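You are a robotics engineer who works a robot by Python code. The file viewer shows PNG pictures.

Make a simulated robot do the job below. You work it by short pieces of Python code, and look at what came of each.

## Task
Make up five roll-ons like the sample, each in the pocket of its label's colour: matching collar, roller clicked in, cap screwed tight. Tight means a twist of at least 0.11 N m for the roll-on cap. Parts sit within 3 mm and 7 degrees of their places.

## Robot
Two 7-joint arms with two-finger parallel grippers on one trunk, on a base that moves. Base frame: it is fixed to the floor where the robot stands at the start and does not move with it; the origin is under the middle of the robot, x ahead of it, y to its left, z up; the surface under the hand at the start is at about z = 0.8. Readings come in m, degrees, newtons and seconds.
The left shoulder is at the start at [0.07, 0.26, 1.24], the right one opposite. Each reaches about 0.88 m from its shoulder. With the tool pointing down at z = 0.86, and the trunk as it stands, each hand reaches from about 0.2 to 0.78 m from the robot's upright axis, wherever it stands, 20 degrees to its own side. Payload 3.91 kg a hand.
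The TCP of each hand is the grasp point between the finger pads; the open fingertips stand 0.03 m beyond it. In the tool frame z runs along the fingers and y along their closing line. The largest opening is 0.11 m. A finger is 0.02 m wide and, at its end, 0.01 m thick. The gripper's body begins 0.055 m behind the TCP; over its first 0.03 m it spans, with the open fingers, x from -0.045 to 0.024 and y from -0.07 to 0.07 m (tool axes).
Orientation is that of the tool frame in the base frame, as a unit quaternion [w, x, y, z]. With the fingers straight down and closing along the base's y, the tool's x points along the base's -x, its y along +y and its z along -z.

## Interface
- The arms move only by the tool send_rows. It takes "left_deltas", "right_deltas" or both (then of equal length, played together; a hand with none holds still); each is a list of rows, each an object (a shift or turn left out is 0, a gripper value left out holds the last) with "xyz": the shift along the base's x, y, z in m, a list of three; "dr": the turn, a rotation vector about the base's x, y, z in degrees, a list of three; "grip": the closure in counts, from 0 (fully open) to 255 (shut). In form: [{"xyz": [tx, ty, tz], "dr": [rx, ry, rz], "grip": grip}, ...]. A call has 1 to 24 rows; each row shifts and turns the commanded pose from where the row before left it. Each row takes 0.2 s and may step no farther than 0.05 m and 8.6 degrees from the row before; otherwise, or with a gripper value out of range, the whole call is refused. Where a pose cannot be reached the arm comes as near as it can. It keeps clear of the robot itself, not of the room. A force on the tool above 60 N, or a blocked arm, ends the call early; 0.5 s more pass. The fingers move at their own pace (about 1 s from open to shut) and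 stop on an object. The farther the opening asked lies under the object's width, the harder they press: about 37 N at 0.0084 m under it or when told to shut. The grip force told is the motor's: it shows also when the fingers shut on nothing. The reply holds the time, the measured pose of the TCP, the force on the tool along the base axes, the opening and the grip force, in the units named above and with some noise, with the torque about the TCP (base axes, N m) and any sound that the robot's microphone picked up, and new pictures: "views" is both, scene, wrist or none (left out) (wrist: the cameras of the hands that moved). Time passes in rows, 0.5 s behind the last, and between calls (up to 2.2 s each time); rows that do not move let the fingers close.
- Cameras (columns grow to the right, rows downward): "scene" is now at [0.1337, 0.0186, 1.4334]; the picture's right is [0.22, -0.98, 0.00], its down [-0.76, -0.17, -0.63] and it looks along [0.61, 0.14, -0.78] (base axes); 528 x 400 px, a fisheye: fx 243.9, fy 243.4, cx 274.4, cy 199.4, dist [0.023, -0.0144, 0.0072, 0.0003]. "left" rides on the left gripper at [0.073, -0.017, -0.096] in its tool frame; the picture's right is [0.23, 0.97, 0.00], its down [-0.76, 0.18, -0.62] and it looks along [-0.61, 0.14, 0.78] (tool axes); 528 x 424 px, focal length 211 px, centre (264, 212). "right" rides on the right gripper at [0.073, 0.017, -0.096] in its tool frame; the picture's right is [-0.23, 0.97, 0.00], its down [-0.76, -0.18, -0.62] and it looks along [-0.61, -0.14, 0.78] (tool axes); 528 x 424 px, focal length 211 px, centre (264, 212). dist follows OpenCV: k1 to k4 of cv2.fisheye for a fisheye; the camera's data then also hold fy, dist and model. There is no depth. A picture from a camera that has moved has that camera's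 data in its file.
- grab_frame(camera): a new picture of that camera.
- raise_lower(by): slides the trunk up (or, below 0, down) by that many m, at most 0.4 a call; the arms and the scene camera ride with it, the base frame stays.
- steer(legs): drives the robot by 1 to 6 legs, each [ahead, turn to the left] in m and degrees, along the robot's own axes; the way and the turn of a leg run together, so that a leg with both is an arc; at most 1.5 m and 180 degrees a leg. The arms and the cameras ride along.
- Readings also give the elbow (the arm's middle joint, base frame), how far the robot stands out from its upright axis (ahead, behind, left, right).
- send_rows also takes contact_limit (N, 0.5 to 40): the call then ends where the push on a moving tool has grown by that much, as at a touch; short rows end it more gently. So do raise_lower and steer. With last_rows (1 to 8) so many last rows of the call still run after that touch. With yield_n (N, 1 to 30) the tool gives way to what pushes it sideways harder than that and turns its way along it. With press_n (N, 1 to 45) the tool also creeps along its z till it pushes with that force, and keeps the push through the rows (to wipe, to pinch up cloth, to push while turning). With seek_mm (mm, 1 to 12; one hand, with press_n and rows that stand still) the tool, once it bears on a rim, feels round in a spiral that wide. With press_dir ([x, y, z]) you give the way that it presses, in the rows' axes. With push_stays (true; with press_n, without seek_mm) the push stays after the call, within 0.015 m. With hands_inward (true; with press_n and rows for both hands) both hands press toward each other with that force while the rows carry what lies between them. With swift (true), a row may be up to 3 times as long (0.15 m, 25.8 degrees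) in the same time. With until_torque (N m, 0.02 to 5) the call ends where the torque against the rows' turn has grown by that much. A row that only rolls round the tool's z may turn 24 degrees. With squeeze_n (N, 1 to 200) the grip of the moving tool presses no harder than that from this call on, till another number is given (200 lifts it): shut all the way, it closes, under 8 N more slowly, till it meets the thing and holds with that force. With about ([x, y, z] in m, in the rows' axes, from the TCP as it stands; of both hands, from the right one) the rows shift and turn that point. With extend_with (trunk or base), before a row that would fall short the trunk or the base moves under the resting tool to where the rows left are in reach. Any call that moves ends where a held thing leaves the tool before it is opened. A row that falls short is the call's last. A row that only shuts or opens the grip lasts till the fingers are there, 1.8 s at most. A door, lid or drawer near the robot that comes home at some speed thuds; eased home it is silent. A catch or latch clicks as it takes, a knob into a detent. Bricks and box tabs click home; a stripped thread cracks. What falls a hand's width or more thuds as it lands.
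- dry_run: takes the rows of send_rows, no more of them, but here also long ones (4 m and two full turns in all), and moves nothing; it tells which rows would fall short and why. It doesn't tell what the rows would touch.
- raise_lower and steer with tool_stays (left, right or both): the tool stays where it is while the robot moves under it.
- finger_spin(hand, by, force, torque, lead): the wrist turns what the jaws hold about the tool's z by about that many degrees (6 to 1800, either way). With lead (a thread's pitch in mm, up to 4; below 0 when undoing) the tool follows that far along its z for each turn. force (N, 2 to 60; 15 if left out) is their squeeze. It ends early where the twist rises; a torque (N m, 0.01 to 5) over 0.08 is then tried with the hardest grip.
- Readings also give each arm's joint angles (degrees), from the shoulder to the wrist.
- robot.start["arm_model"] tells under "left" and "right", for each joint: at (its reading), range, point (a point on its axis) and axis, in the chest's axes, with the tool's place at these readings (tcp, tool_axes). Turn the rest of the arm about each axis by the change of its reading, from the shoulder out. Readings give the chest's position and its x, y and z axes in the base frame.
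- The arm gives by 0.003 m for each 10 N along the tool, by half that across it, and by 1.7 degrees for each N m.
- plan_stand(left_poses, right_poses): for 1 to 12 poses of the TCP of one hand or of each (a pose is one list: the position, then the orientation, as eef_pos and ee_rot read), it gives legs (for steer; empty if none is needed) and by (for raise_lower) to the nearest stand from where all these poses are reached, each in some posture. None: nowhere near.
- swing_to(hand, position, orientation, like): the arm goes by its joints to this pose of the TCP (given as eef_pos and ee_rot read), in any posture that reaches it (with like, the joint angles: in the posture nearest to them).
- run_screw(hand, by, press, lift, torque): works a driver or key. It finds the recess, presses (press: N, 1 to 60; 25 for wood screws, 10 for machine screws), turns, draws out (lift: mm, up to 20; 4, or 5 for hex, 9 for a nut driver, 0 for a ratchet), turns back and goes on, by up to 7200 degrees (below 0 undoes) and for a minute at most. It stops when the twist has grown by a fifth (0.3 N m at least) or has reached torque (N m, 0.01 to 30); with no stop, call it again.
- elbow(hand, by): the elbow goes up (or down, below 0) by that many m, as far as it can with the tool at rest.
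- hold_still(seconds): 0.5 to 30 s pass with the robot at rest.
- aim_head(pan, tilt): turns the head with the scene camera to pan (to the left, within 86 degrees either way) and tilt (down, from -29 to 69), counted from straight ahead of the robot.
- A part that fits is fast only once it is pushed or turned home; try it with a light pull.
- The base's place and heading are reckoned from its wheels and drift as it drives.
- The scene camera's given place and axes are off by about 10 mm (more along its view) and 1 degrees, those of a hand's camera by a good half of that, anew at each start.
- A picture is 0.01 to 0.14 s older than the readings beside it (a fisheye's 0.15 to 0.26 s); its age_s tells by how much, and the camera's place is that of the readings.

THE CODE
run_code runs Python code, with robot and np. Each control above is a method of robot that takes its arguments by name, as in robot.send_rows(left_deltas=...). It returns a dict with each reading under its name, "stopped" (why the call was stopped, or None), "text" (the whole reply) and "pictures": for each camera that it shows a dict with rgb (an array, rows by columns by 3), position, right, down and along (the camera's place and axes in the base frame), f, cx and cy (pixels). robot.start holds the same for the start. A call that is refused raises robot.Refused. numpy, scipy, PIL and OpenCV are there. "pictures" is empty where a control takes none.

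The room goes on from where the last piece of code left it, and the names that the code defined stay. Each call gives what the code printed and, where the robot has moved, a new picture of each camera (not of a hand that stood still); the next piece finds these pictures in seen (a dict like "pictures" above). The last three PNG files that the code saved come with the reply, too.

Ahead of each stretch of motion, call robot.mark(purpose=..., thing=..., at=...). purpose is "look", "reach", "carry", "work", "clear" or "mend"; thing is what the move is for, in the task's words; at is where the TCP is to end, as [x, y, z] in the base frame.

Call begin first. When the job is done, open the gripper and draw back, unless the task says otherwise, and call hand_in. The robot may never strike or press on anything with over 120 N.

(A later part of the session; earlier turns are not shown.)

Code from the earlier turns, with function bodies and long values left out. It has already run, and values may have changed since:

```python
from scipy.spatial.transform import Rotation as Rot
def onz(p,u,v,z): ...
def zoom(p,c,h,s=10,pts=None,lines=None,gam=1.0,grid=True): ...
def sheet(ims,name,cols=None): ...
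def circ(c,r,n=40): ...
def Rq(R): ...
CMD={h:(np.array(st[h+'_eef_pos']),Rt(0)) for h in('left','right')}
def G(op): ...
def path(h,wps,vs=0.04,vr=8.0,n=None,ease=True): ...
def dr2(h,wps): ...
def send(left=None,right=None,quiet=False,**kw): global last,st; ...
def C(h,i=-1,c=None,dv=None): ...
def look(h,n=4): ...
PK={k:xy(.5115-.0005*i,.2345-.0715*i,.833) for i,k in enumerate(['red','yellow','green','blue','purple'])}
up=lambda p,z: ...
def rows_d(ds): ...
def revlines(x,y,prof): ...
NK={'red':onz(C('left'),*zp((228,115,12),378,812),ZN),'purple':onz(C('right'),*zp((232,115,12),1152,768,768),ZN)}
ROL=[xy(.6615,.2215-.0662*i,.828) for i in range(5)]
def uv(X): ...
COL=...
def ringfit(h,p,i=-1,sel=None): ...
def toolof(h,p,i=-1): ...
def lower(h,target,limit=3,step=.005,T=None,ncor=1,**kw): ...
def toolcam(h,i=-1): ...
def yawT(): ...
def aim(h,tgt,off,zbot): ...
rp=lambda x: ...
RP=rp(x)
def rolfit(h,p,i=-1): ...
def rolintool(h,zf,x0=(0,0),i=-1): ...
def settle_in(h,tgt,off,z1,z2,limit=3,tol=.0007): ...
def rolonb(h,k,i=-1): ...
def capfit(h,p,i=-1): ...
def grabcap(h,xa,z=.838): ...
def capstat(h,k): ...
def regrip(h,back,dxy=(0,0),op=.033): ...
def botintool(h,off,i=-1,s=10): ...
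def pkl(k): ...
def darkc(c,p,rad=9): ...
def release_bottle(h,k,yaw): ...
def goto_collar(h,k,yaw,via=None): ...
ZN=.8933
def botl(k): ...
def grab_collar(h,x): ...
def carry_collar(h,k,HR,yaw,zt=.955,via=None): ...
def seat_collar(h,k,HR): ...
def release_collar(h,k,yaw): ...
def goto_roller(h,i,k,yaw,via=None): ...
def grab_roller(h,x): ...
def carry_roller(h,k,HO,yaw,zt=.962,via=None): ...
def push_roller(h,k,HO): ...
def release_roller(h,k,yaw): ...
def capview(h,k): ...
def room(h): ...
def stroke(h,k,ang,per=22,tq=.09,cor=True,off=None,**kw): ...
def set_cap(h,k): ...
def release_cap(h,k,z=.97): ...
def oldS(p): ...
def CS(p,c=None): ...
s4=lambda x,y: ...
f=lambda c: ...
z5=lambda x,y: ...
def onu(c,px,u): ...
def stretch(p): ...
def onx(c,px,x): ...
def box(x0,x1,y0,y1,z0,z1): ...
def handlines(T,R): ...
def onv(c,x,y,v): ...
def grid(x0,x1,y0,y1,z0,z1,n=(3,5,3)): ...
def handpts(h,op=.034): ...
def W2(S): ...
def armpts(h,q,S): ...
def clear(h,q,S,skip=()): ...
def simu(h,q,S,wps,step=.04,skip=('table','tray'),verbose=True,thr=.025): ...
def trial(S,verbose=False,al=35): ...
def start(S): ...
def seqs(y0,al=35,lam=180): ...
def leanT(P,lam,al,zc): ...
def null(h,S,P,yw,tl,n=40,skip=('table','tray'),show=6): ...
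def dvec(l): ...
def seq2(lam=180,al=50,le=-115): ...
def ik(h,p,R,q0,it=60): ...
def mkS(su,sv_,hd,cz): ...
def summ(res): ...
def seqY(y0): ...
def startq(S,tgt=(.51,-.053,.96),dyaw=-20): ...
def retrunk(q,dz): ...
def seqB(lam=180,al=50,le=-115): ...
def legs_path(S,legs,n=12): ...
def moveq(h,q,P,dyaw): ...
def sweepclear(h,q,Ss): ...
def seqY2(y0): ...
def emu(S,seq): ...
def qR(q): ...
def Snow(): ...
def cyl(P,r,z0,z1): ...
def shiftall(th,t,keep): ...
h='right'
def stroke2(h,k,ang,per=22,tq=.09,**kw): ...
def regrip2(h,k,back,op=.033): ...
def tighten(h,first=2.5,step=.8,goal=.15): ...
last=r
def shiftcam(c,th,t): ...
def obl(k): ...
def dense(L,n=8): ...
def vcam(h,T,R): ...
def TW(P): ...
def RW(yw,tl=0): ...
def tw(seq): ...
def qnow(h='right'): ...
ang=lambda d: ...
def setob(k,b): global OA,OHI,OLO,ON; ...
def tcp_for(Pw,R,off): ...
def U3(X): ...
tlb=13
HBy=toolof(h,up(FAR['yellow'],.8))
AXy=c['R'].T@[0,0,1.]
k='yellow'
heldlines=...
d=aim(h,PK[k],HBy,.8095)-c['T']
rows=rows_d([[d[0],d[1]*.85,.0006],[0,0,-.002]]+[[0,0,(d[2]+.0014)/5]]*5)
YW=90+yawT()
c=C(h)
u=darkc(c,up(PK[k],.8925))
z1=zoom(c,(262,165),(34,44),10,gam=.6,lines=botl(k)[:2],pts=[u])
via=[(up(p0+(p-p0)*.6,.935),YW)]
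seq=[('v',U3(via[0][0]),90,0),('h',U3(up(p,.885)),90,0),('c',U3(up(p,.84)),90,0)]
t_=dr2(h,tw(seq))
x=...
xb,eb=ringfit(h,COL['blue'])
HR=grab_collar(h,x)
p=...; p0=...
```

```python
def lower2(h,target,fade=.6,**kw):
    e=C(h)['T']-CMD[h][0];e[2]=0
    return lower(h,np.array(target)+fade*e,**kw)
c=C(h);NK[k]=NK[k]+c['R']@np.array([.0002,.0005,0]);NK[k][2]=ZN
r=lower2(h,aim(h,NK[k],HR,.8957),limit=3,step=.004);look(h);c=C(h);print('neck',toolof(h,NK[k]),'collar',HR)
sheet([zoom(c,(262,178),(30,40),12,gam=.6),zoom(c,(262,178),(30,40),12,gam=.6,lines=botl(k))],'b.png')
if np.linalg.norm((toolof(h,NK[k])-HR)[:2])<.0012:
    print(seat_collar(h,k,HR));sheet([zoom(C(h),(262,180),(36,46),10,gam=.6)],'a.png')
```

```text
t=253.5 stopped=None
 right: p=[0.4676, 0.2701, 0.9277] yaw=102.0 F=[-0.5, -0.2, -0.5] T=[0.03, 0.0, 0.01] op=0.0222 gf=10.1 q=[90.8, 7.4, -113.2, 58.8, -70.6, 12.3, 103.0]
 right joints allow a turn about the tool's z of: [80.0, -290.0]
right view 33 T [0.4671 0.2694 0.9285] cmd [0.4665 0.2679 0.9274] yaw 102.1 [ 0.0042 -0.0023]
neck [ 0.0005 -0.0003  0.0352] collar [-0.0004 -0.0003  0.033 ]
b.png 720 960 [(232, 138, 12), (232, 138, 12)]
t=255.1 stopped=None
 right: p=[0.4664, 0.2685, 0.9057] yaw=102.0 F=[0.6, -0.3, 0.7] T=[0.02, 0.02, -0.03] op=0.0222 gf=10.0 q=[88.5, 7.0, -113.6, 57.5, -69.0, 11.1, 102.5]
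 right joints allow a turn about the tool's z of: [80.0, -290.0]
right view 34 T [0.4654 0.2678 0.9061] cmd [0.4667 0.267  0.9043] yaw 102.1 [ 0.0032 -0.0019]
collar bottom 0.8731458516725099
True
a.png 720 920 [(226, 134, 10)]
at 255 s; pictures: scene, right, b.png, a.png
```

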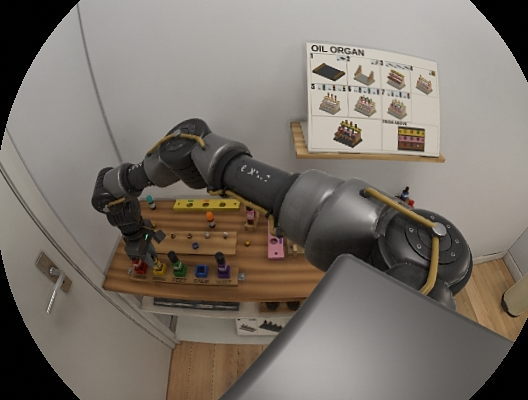

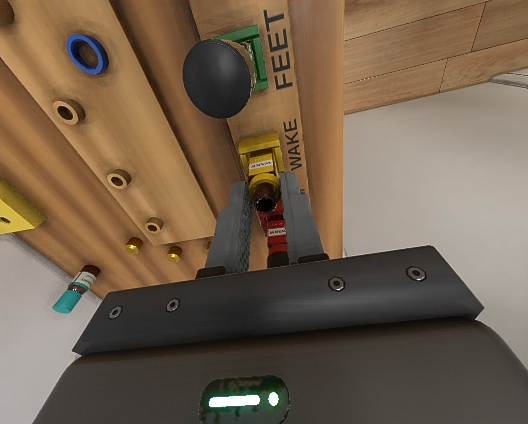

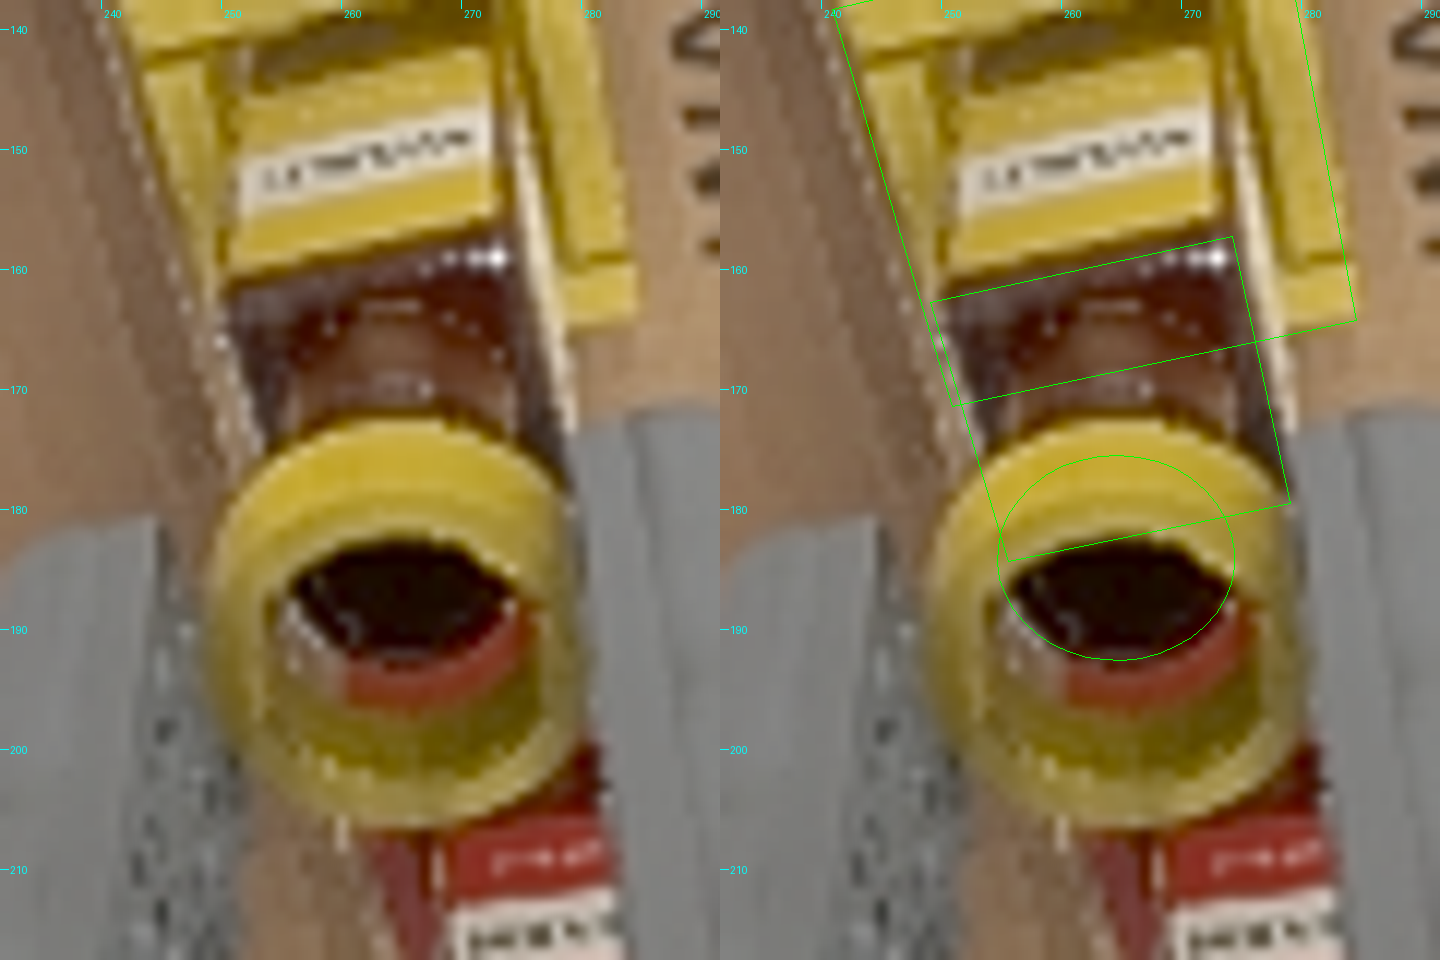

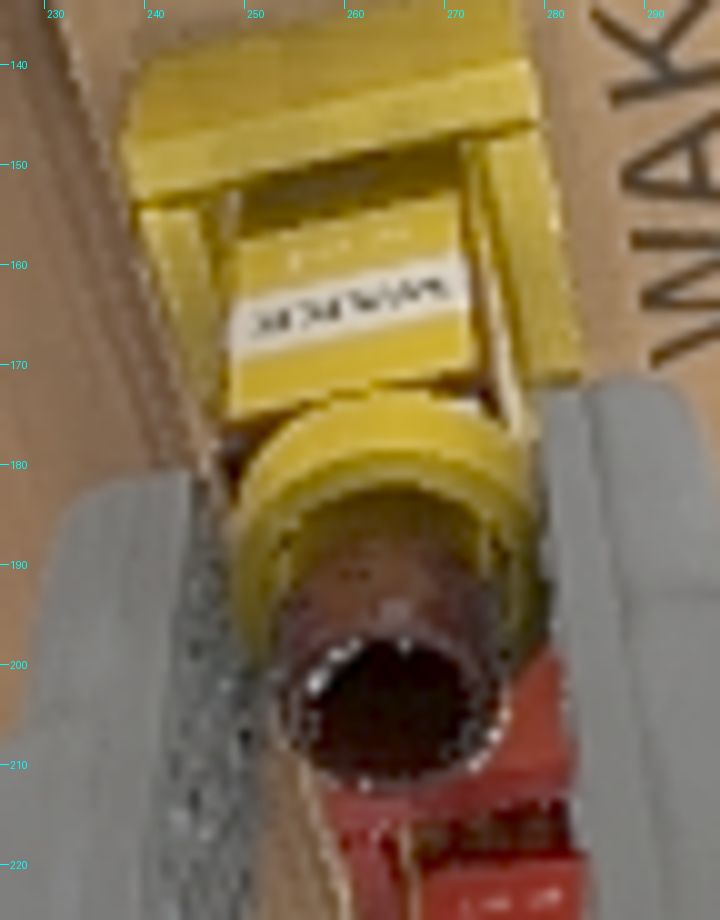

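```python
z1=release_collar(h,k,YW)
seq=[('v',(.575,.125,.945),90,0),('v2',(.645,.045,.925),90,0),('h',U3(up(ROL[3],.89)),90,0),('c',U3(up(ROL[3],.849)),90,0)];simu(h,qnow(),Snow(),seq,thr=.03);t_=dr2(h,tw(seq));print(t_)
if 'every row' in t_:
    x,z2=goto_roller(h,3,k,YW,[(TW(s_[1]),YW) for s_ in seq[:2]]);sheet([z1,z2],'a.png')
```

```text
t=256.7 stopped=None
 right: p=[0.4664, 0.2675, 0.9434] yaw=102.0 F=[0.4, -0.4, 0.5] T=[0.01, -0.04, 0.02] op=0.0346 gf=0.0 q=[92.0, 8.1, -111.5, 60.5, -72.4, 11.9, 103.5]
 right joints allow a turn about the tool's z of: [70.0, -290.0]
right view 35 T [0.4652 0.268  0.944 ] cmd [0.4667 0.267  0.942 ] yaw 102.1 [ 0.0031 -0.0012]
yellow neck [0.4682 0.27   0.8933] was [0.4676 0.2689 0.8933]
v         [  93   15 -114   59  -71   14   96] elb [ 0.53 -0.1   1.28] ro green:26(hand)
v2        [  92   27 -116   64  -68   12   89] elb [ 0.57 -0.17  1.27] 
h         [  89   29 -117   62  -64   12   86] elb [ 0.58 -0.18  1.25] orange:26(hand)
c         [  84   27 -118   57  -61   12   84] elb [ 0.57 -0.17  1.22] orange:18(hand)
every row is in reach
t=259.4 stopped=None
 right: p=[0.6463, 0.1654, 0.8713] yaw=102.2 F=[0.1, -0.5, -0.9] T=[-0.02, -0.02, -0.02] op=0.0312 gf=0.1 q=[86.8, 27.8, -118.7, 59.7, -62.1, 12.1, 85.2]
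 right joints allow a turn about the tool's z of: [100.0, -270.0]
right view 36 T [0.6464 0.1656 0.8722] cmd [0.6444 0.164  0.872 ] yaw 102.2 [ 0.001  -0.0011]
roller [0.6443 0.1642] 0.12446185435218299 [-0.0595  0.2133] [0.0009 0.0024 0.0555]
a.png 680 880 [(228, 121, 10), (228, 126, 10)]
at 259 s; pictures: scene, right, a.png
```

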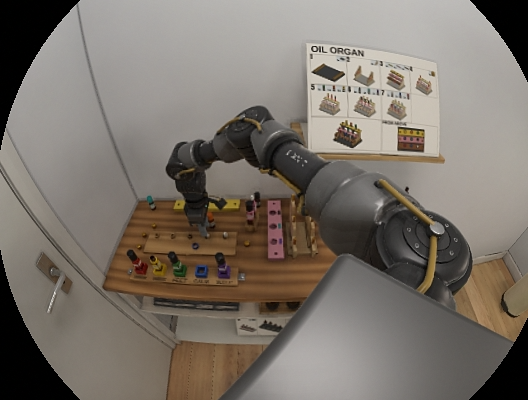

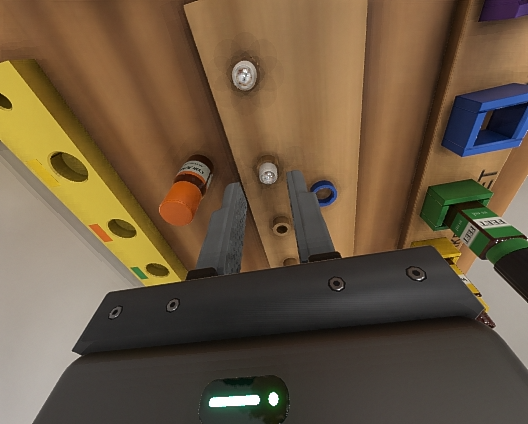

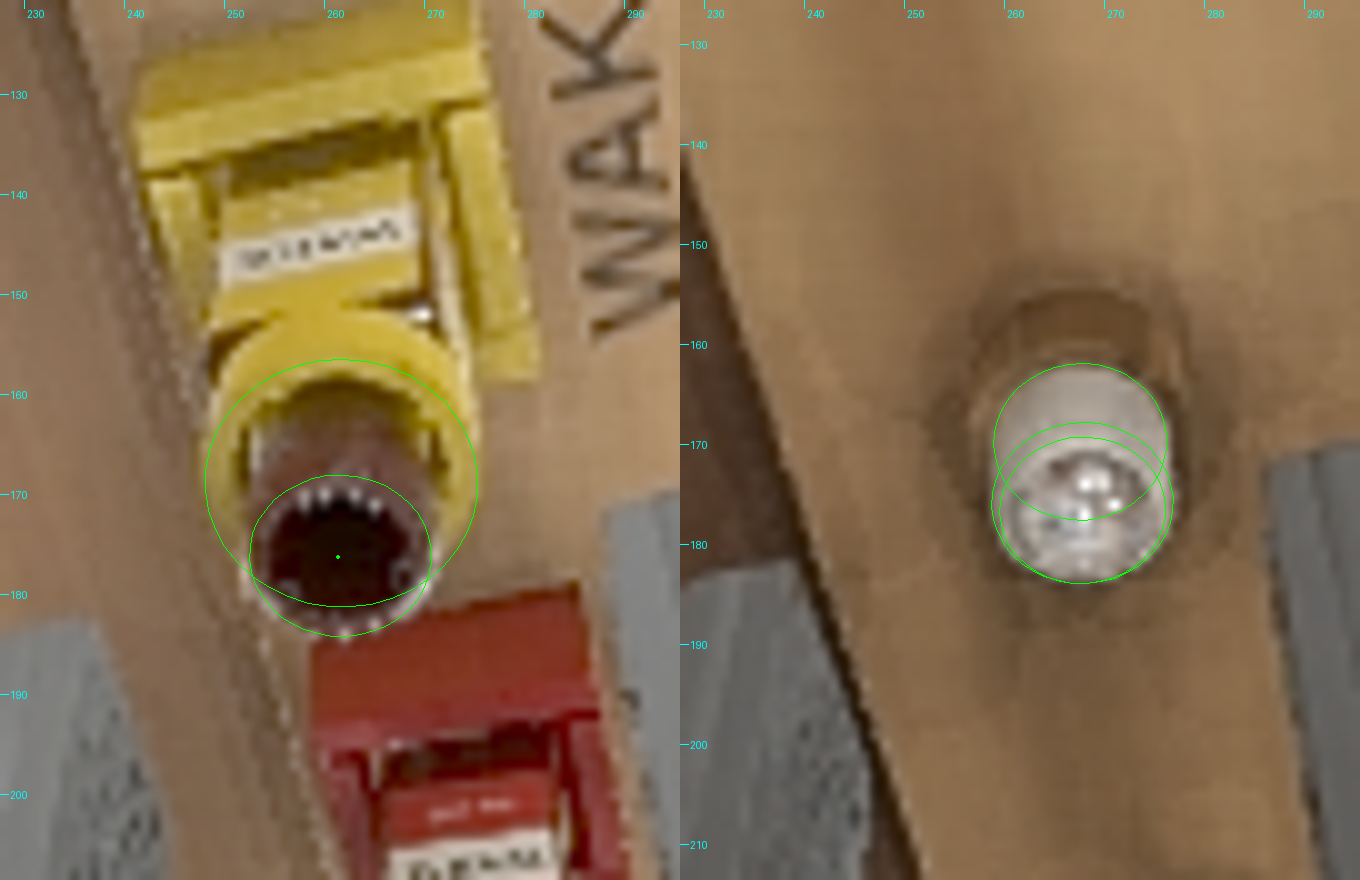

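```python
def grab_roller(h,x):
    r=lower2(h,up(x,.849))
    if r['stopped']: print('EARLY STOP');return None
    look(h);off=toolof(h,up(x,.8167));print('before',off);pre=[]
    if np.linalg.norm(off[:2])>.0012: pre=rows_d([[*(.7*(x[:2]-C(h)['T'][:2])),0]])
    send(**{h:pre+[{'grip':255}]},squeeze_n=8);look(h)
    off=toolof(h,up(x,.8167));a,e,z=rolintool(h,C(h)['T'][2]-.8167,(off[0],0));print('held',a,e,'expected',off)
    a[0]=(a[0]+off[0])/2;a[1]=0
    return a if .0115<last[h+'_opening']<.0145 else None
HO=grab_roller(h,x)
if HO is not None:
    carry_roller(h,k,HO,YW,via=[(TW((.645,.04,.915)),YW),(TW((.575,.125,.962)),YW)])
```

```text
t=261.0 stopped=None
 right: p=[0.6438, 0.1636, 0.8489] yaw=102.2 F=[0.0, -0.3, -0.2] T=[-0.01, -0.01, 0.0] op=0.0261 gf=0.1 q=[84.1, 26.7, -118.8, 57.2, -60.4, 11.7, 84.5]
 right joints allow a turn about the tool's z of: [100.0, -270.0]
right view 37 T [0.6443 0.1647 0.8488] cmd [0.6435 0.1635 0.8488] yaw 102.2 [ 0.0021 -0.0031]
before [0.0004 0.0001 0.0321]
t=262.7 stopped=None
 right: p=[0.644, 0.1635, 0.8494] yaw=102.2 F=[-1.4, -0.4, 0.0] T=[0.04, 0.04, 0.0] op=0.0131 gf=9.3 q=[84.1, 26.8, -118.8, 57.2, -60.4, 11.8, 84.4]
 left_mean force: [0.08, -0.01, -0.04]
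 right_mean force: [-0.4, 0.12, 0.01]
 right joints allow a turn about the tool's z of: [100.0, -270.0]
right view 38 T [0.6444 0.1641 0.8492] cmd [0.6435 0.1635 0.8488] yaw 102.2 [ 0.0006 -0.0034]
held [0.0016 0.0005 0.0325] 0.7429088828231827 expected [-0.0002  0.      0.0325]
t=265.6 stopped=None
 right: p=[0.4684, 0.2696, 0.9411] yaw=102.2 F=[0.2, -0.4, 0.2] T=[0.01, -0.01, 0.02] op=0.0131 gf=9.6 q=[91.5, 7.6, -112.5, 58.9, -71.7, 12.6, 102.6]
 right joints allow a turn about the tool's z of: [70.0, -290.0]
right view 39 T [0.4684 0.2697 0.941 ] cmd [0.4679 0.2703 0.9408] yaw 102.2 [ 0.0025 -0.0042]
neck [-0.0002  0.0005  0.0477] roller [0.0007 0.     0.0325]
a.png 840 1064 [(232, 142, 14), (232, 142, 14)]
at 266 s; pictures: scene, right, a.png
```

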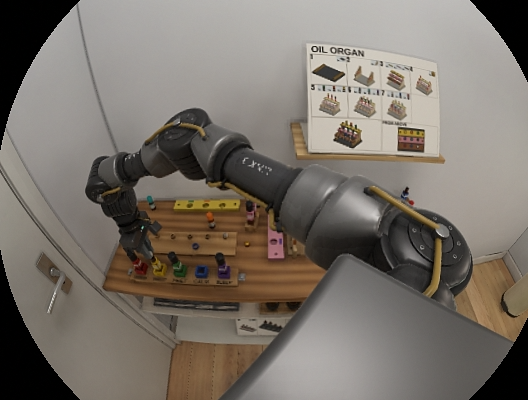

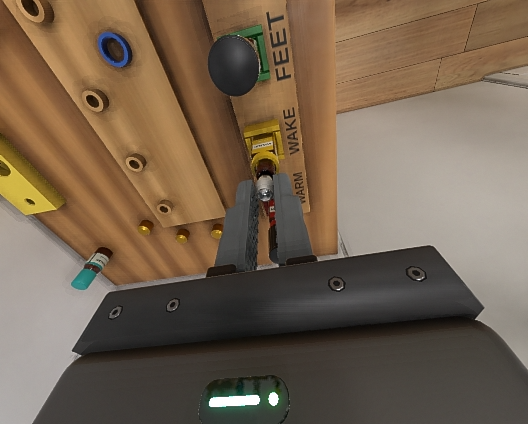

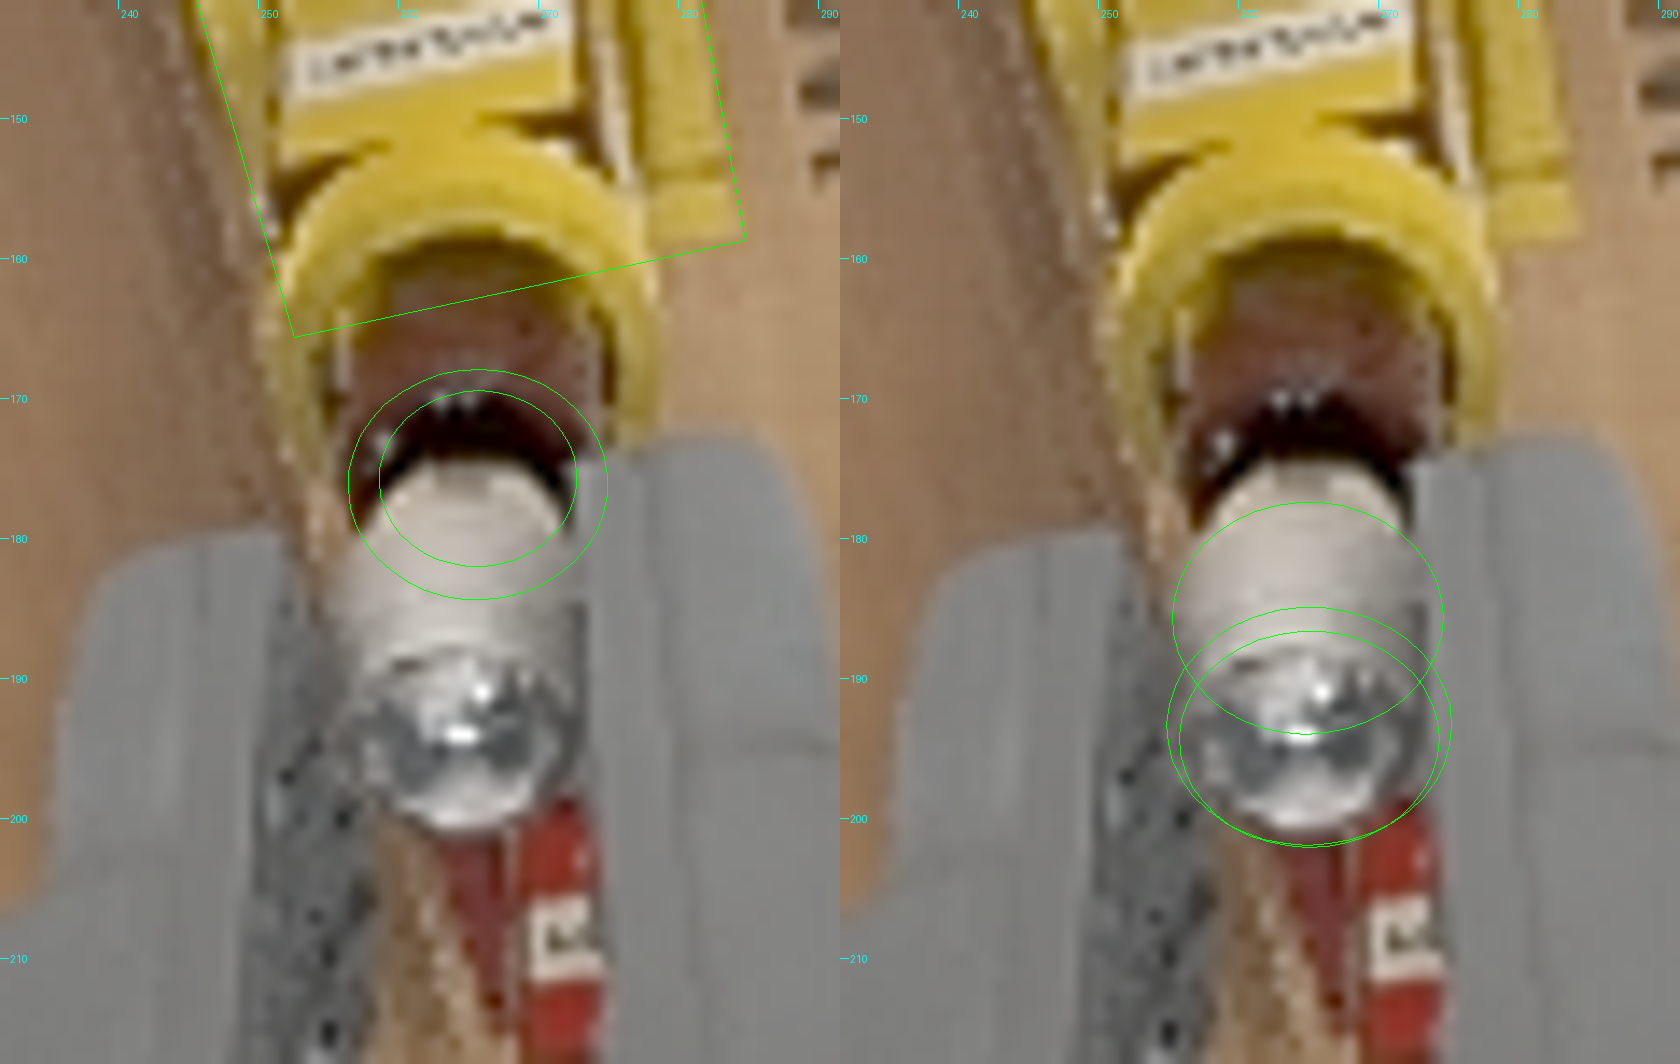

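```python
c=C(h);NK[k]=up(NK[k]+c['R']@np.array([0,-.0002,0]),ZN);HO=np.array([.0009,0,HO[2]])
robot.mark(purpose='work',thing='roller of the %s roll-on'%k,at=[*NK[k][:2],.926])
r=lower2(h,aim(h,NK[k],HO,ZN-.005),fade=.4,limit=7,step=.003);look(h);b=C(h)['T'][2]-HO[2];print('flange',b,[l for l in r['text'].split('\n') if 'snap' in l or 'sound' in l])
sheet([zoom(C(h),(262,180),(30,38),12,gam=.6)],'a.png')
```

```text
t=267.2 stopped=stopped in row 6 (right hand): the force on the tool changed by as much as was asked; the commanded pose now lies on the row's line, as far along as the tool got
 right: p=[0.4677, 0.2714, 0.9331] yaw=102.2 F=[0.0, -0.6, -0.3] T=[0.0, 0.03, -0.04] op=0.0131 gf=9.0 q=[90.7, 7.0, -112.6, 57.7, -71.3, 12.4, 102.1]
 right joints allow a turn about the tool's z of: [80.0, -290.0]
 stopped in row 6 (right hand): the force on the tool changed by as much as was asked; the commanded pose now lies on the row's line, as far along as the tool got
right view 40 T [0.4668 0.2716 0.934 ] cmd [0.4677 0.2714 0.9331] yaw 102.2 [ 0.002  -0.0034]
flange 0.901430426067167 []
a.png 720 912 [(232, 142, 12)]
at 267 s; pictures: scene, right, a.png
```

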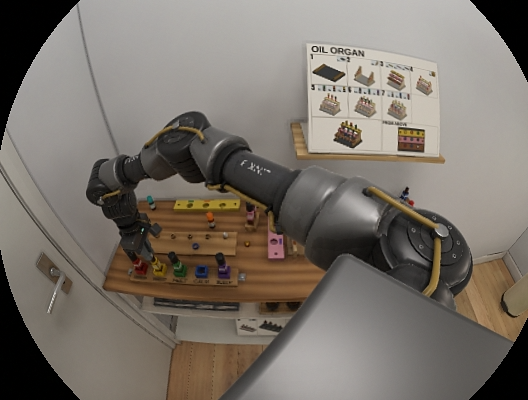

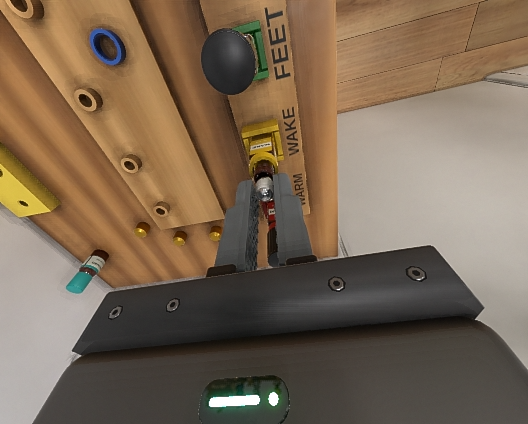

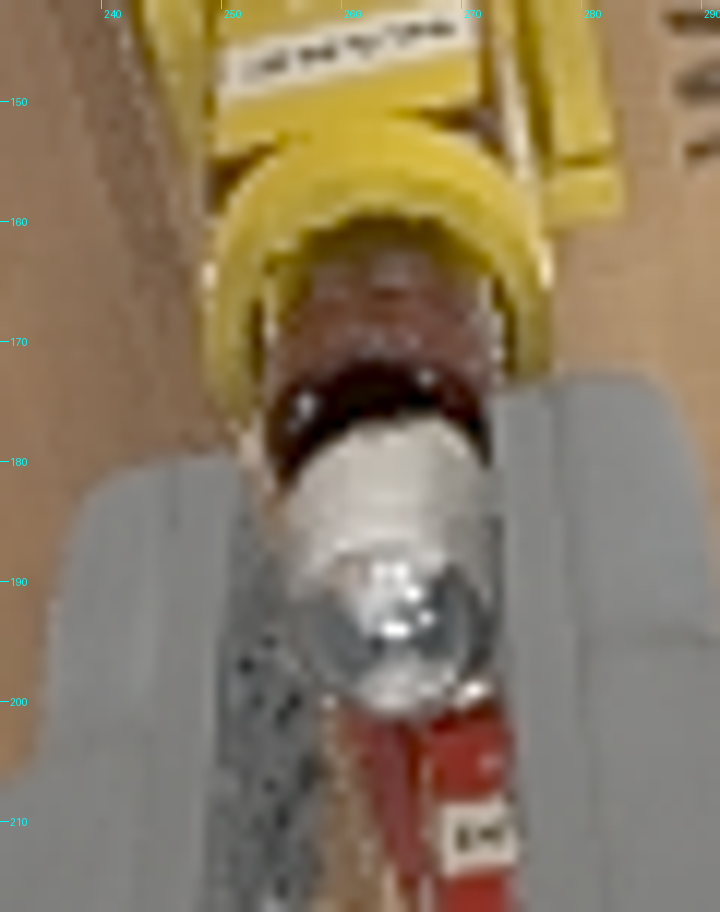

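```python
print(RP,toolof(h,NK[k]))
look(h,10)
ims=[]
for i in(-3,-1):
    c=C(h,i);L=[circ(up(NK[k],ZN),.0055),circ(up(NK[k],ZN),.0072),circ(up(NK[k],.8815),.0114)]+pkl(k)[:1]
    ims.append(zoom(c,(263,178),(22,30),16,gam=.6,lines=L))
    ims.append(zoom(c,(263,178),(22,30),16,gam=.9))
sheet(ims[:2],'a.png');sheet(ims[2:],'b.png')
```

```text
[(np.float64(0.006928435826527021), np.float64(0.8167160127354267)), (np.float64(0.006928435826527021), np.float64(0.8266558655327189)), (np.float64(0.006282232544639245), np.float64(0.8277232550754632))] [ 0.0021 -0.0009  0.0407]
right view 41 T [0.4668 0.2716 0.934 ] cmd [0.4677 0.2714 0.9331] yaw 102.2 [ 0.002  -0.0034]
a.png 704 960 [(241, 148, 16), (241, 148, 16)]
b.png 704 960 [(241, 148, 16), (241, 148, 16)]
at 267 s; pictures: a.png, b.png
```

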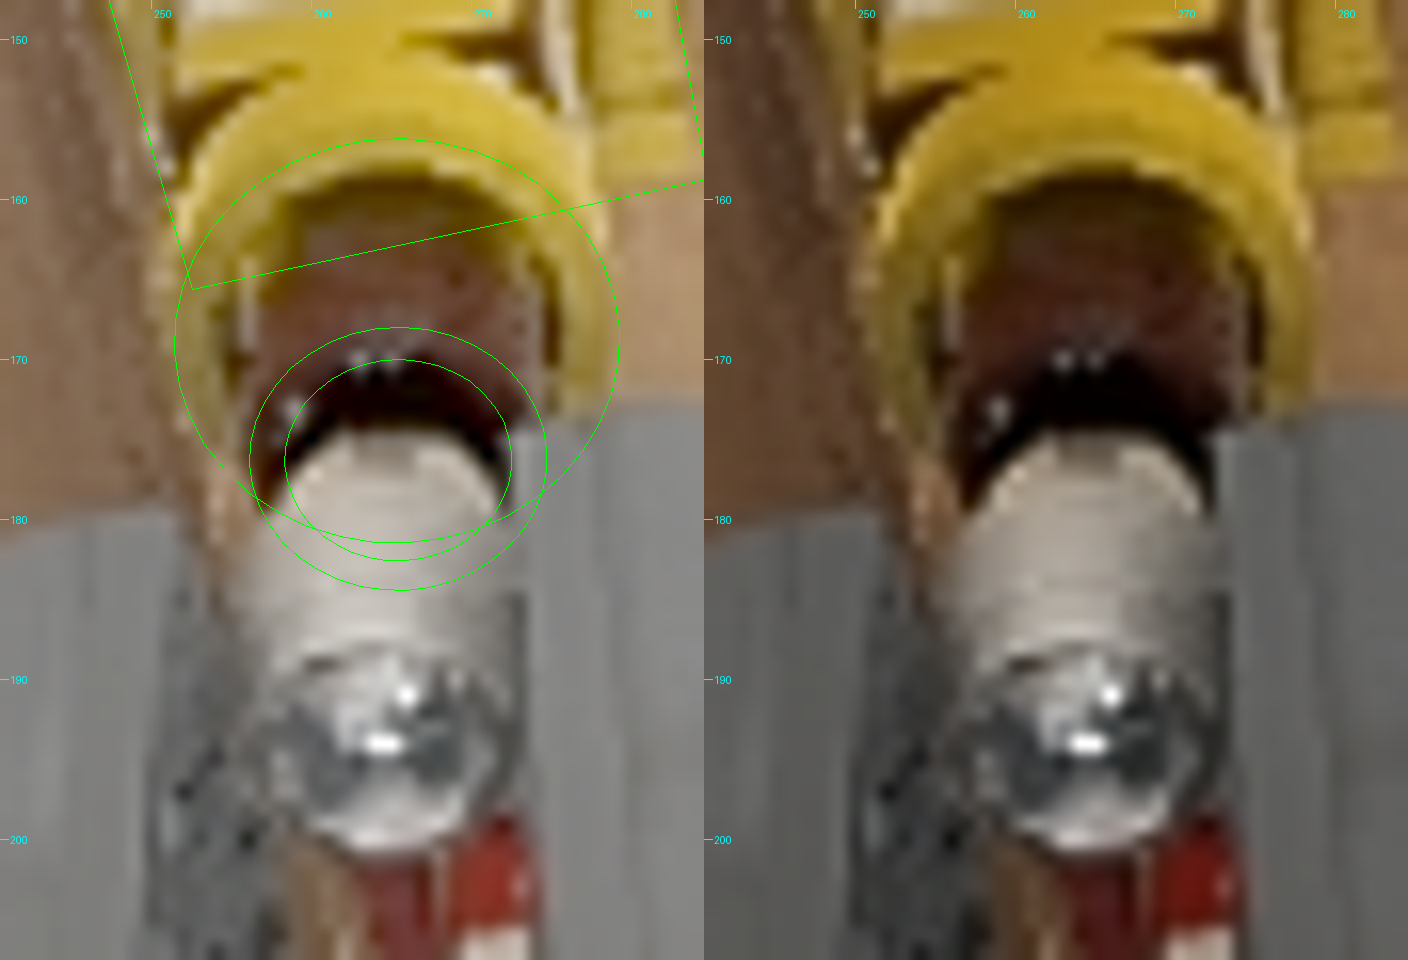

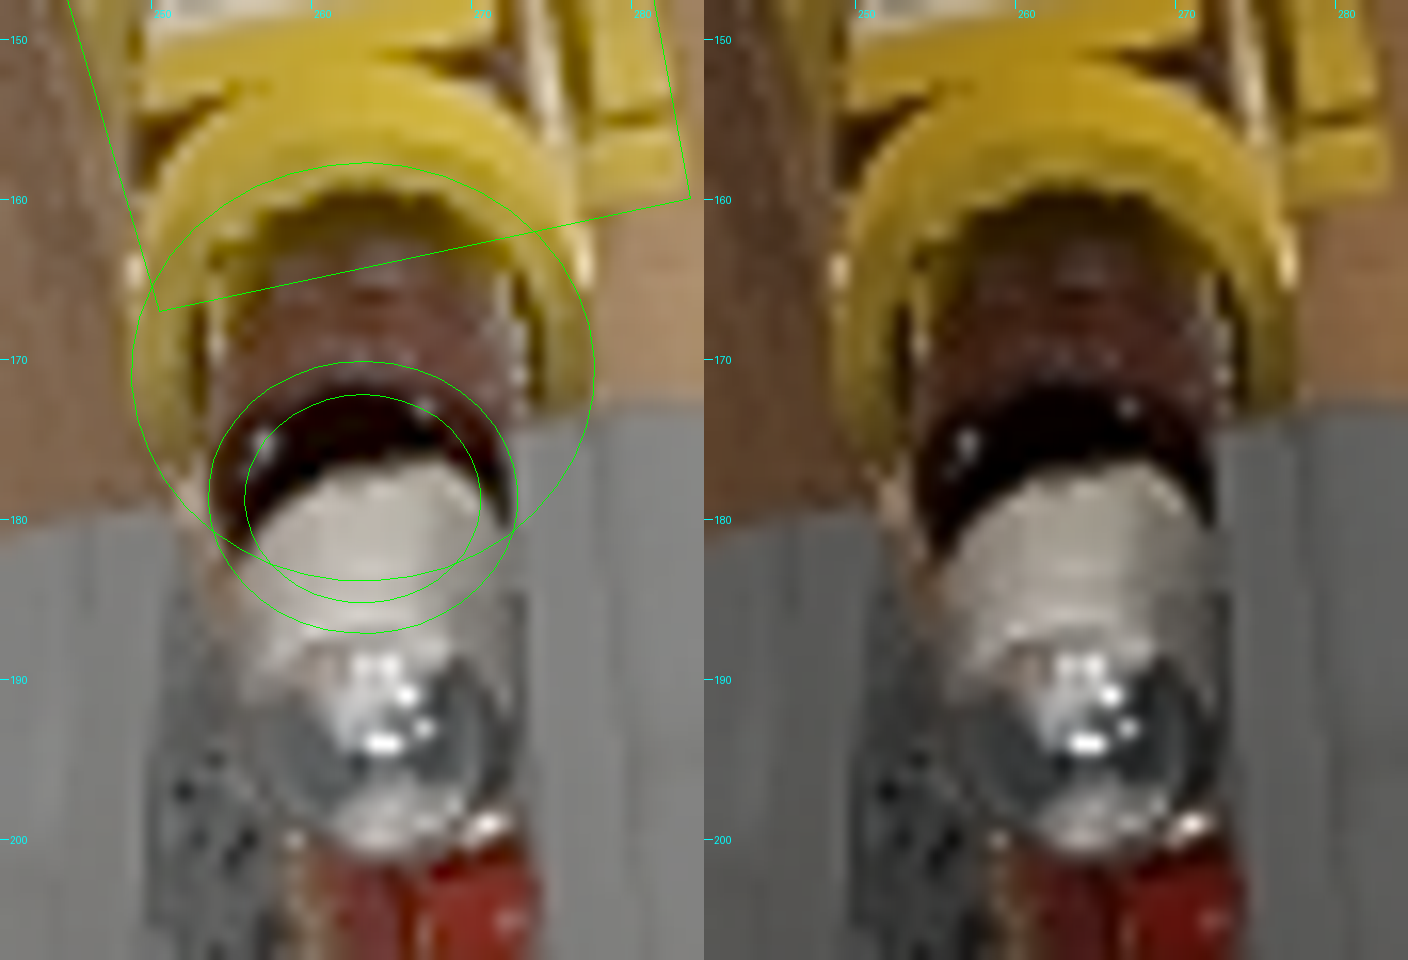

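```python
c=C(h);HO=np.array([.0006,0,HO[2]]);d=aim(h,NK[k],HO,.9014)-c['T'];print(d*1e3)
send(right=rows_d([[d[0]*.9,d[1]*.9,.0004]]));look(h,6);c=C(h);off=toolof(h,NK[k]);print('neck',off)
L=[circ(up(NK[k],ZN),.0055),circ(up(NK[k],ZN),.0072)]
sheet([zoom(c,(263,178),(22,30),14,gam=.6,lines=L),zoom(c,(263,178),(22,30),14,gam=.9)],'a.png')
```

```text
[ 1.2458 -1.2706 -0.0329]
t=267.7 stopped=None
 right: p=[0.4688, 0.2703, 0.9336] yaw=102.2 F=[0.8, 0.4, -0.3] T=[0.0, 0.01, -0.01] op=0.0131 gf=8.6 q=[90.8, 7.5, -112.5, 58.2, -71.3, 12.2, 102.1]
 right joints allow a turn about the tool's z of: [80.0, -290.0]
right view 42 T [0.4693 0.2701 0.9345] cmd [0.4688 0.2703 0.9335] yaw 102.2 [ 0.0018 -0.0027]
neck [0.0001 0.0012 0.0412]
a.png 616 840 [(241, 148, 14), (241, 148, 14)]
at 268 s; pictures: scene, a.png
```

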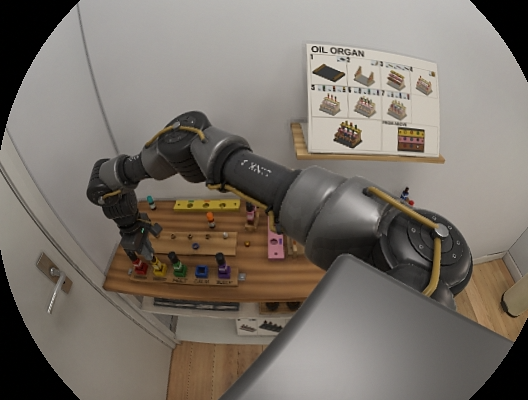

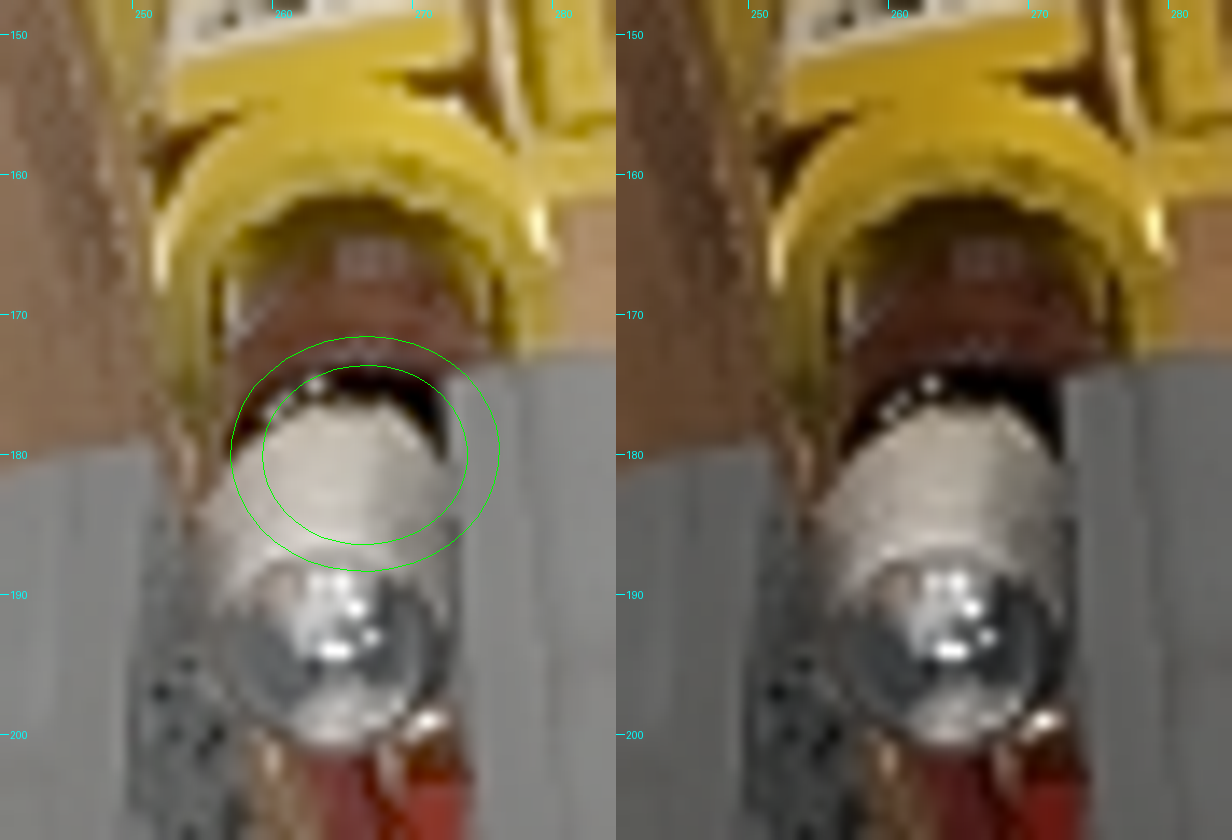

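```python
ims=[]
for i in(37,38,39,42):
    ct=toolcam(h,i);x0=.0004
    L=revlines(x0,0,[(r_,z_-.8167-.0324) for r_,z_ in RP[::2]])+[circ([x0,0,-.0404],.0052)]
    ims.append(zoom(ct,(265,187),(14,20),15,gam=.8,lines=L))
ims+=[zoom(toolcam(h,i),(265,187),(14,20),15,gam=1.) for i in(37,38,39,42)]
sheet(ims,'a.png',cols=4)
ct=toolcam(h,42)
for y_ in(174.3,176.0): print(y_,[onz(ct,264.7,y_,-z_)[0]-.0052 for z_ in(.0395,.0405,.0415)])
for y_ in(200.7,201.2,202): print(y_,onz(ct,264.7,y_,-.0214)[0]+.00628)
```

```text
a.png 420 600 [(251, 167, 15), (251, 167, 15), (251, 167, 15), (251, 167, 15), (251, 167, 15), (251, 167, 15), (251, 167, 15), (251, 167, 15)]
174.3 [np.float64(0.0009596315576168267), np.float64(0.00042509801298231883), np.float64(-0.00010943553165217515)]
176.0 [np.float64(-0.0003980270376804963), np.float64(-0.0009424947617632275), np.float64(-0.0014869624858459586)]
200.7 0.0021730376927283973
201.2 0.0017581754231780827
202 0.0010912286721354225
at 268 s; pictures: a.png
```

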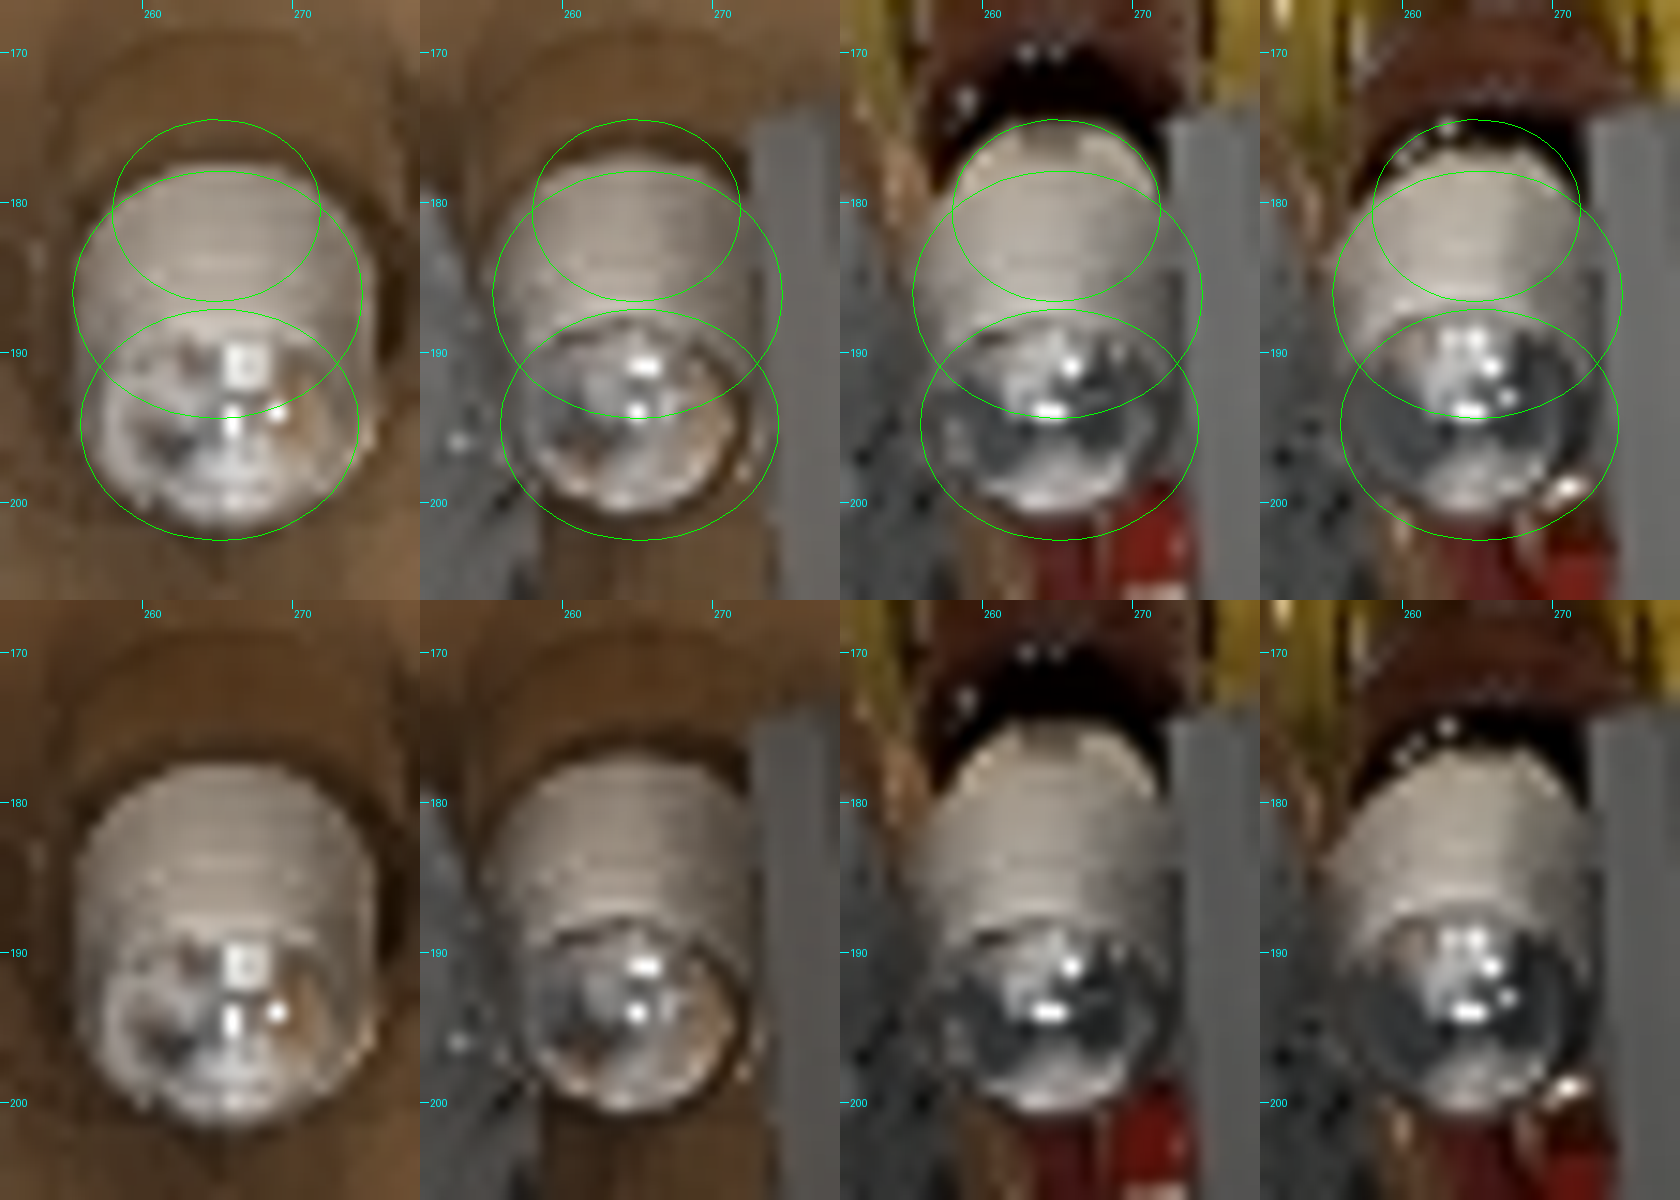

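```python
robot.mark(purpose='mend',thing='roller of the yellow roll-on',at=[*NK[k][:2],.934])
TIP=np.array([-.0004,0,.0405]);c=C(h);Rc=CMD[h][1]
dR=Rot.from_rotvec(Rc.as_matrix()[:,1]*np.radians(5.5));R1=dR*Rc;print('down in tool',R1.as_matrix().T@[0,0,-1])
Rm=dR.as_matrix()@c['R'];Tdes=up(NK[k],ZN+.0008)-Rm@TIP;cm=Tdes-np.array([-.0003,.0002,.0008])
d=cm-CMD[h][0];print(d*1e3)
send(right=[dict(xyz=[float(d[0]),float(d[1]),float(d[2]+.001)],dr=[float(x) for x in np.degrees(dR.as_rotvec())]),dict(xyz=[0,0,-.001])]);look(h,6);c=C(h)
print('tip - neck',(c['T']+c['R']@TIP-NK[k])*1e3,'e',(c['T']-CMD[h][0])*1e3)
L=[circ(up(NK[k],ZN),.0055),circ(up(NK[k],ZN),.0072)]
sheet([zoom(c,(263,178),(22,30),14,gam=.6,lines=L),zoom(c,(263,178),(22,30),14,gam=.9)],'a.png')
```

```text
down in tool [-0.1002  0.001   0.995 ]
[-1.109   2.7003  0.1412]
t=268.8 stopped=None
 right: p=[0.4705, 0.2727, 0.933] yaw=102.4 F=[0.2, -1.2, -0.1] T=[0.0, 0.0, -0.01] op=0.013 gf=9.0 q=[92.5, 0.0, -122.1, 48.0, -72.8, 23.7, 99.1]
 right joints allow a turn about the tool's z of: [80.0, -290.0]
right view 43 T [0.4688 0.2735 0.9348] cmd [0.4677 0.273  0.9336] yaw 102.3 [ 0.0231 -0.0973]
tip - neck [1.468  0.3363 1.1297] e [1.1279 0.5746 1.1256]
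a.png 616 840 [(241, 148, 14), (241, 148, 14)]
at 269 s; pictures: scene, right, a.png
```

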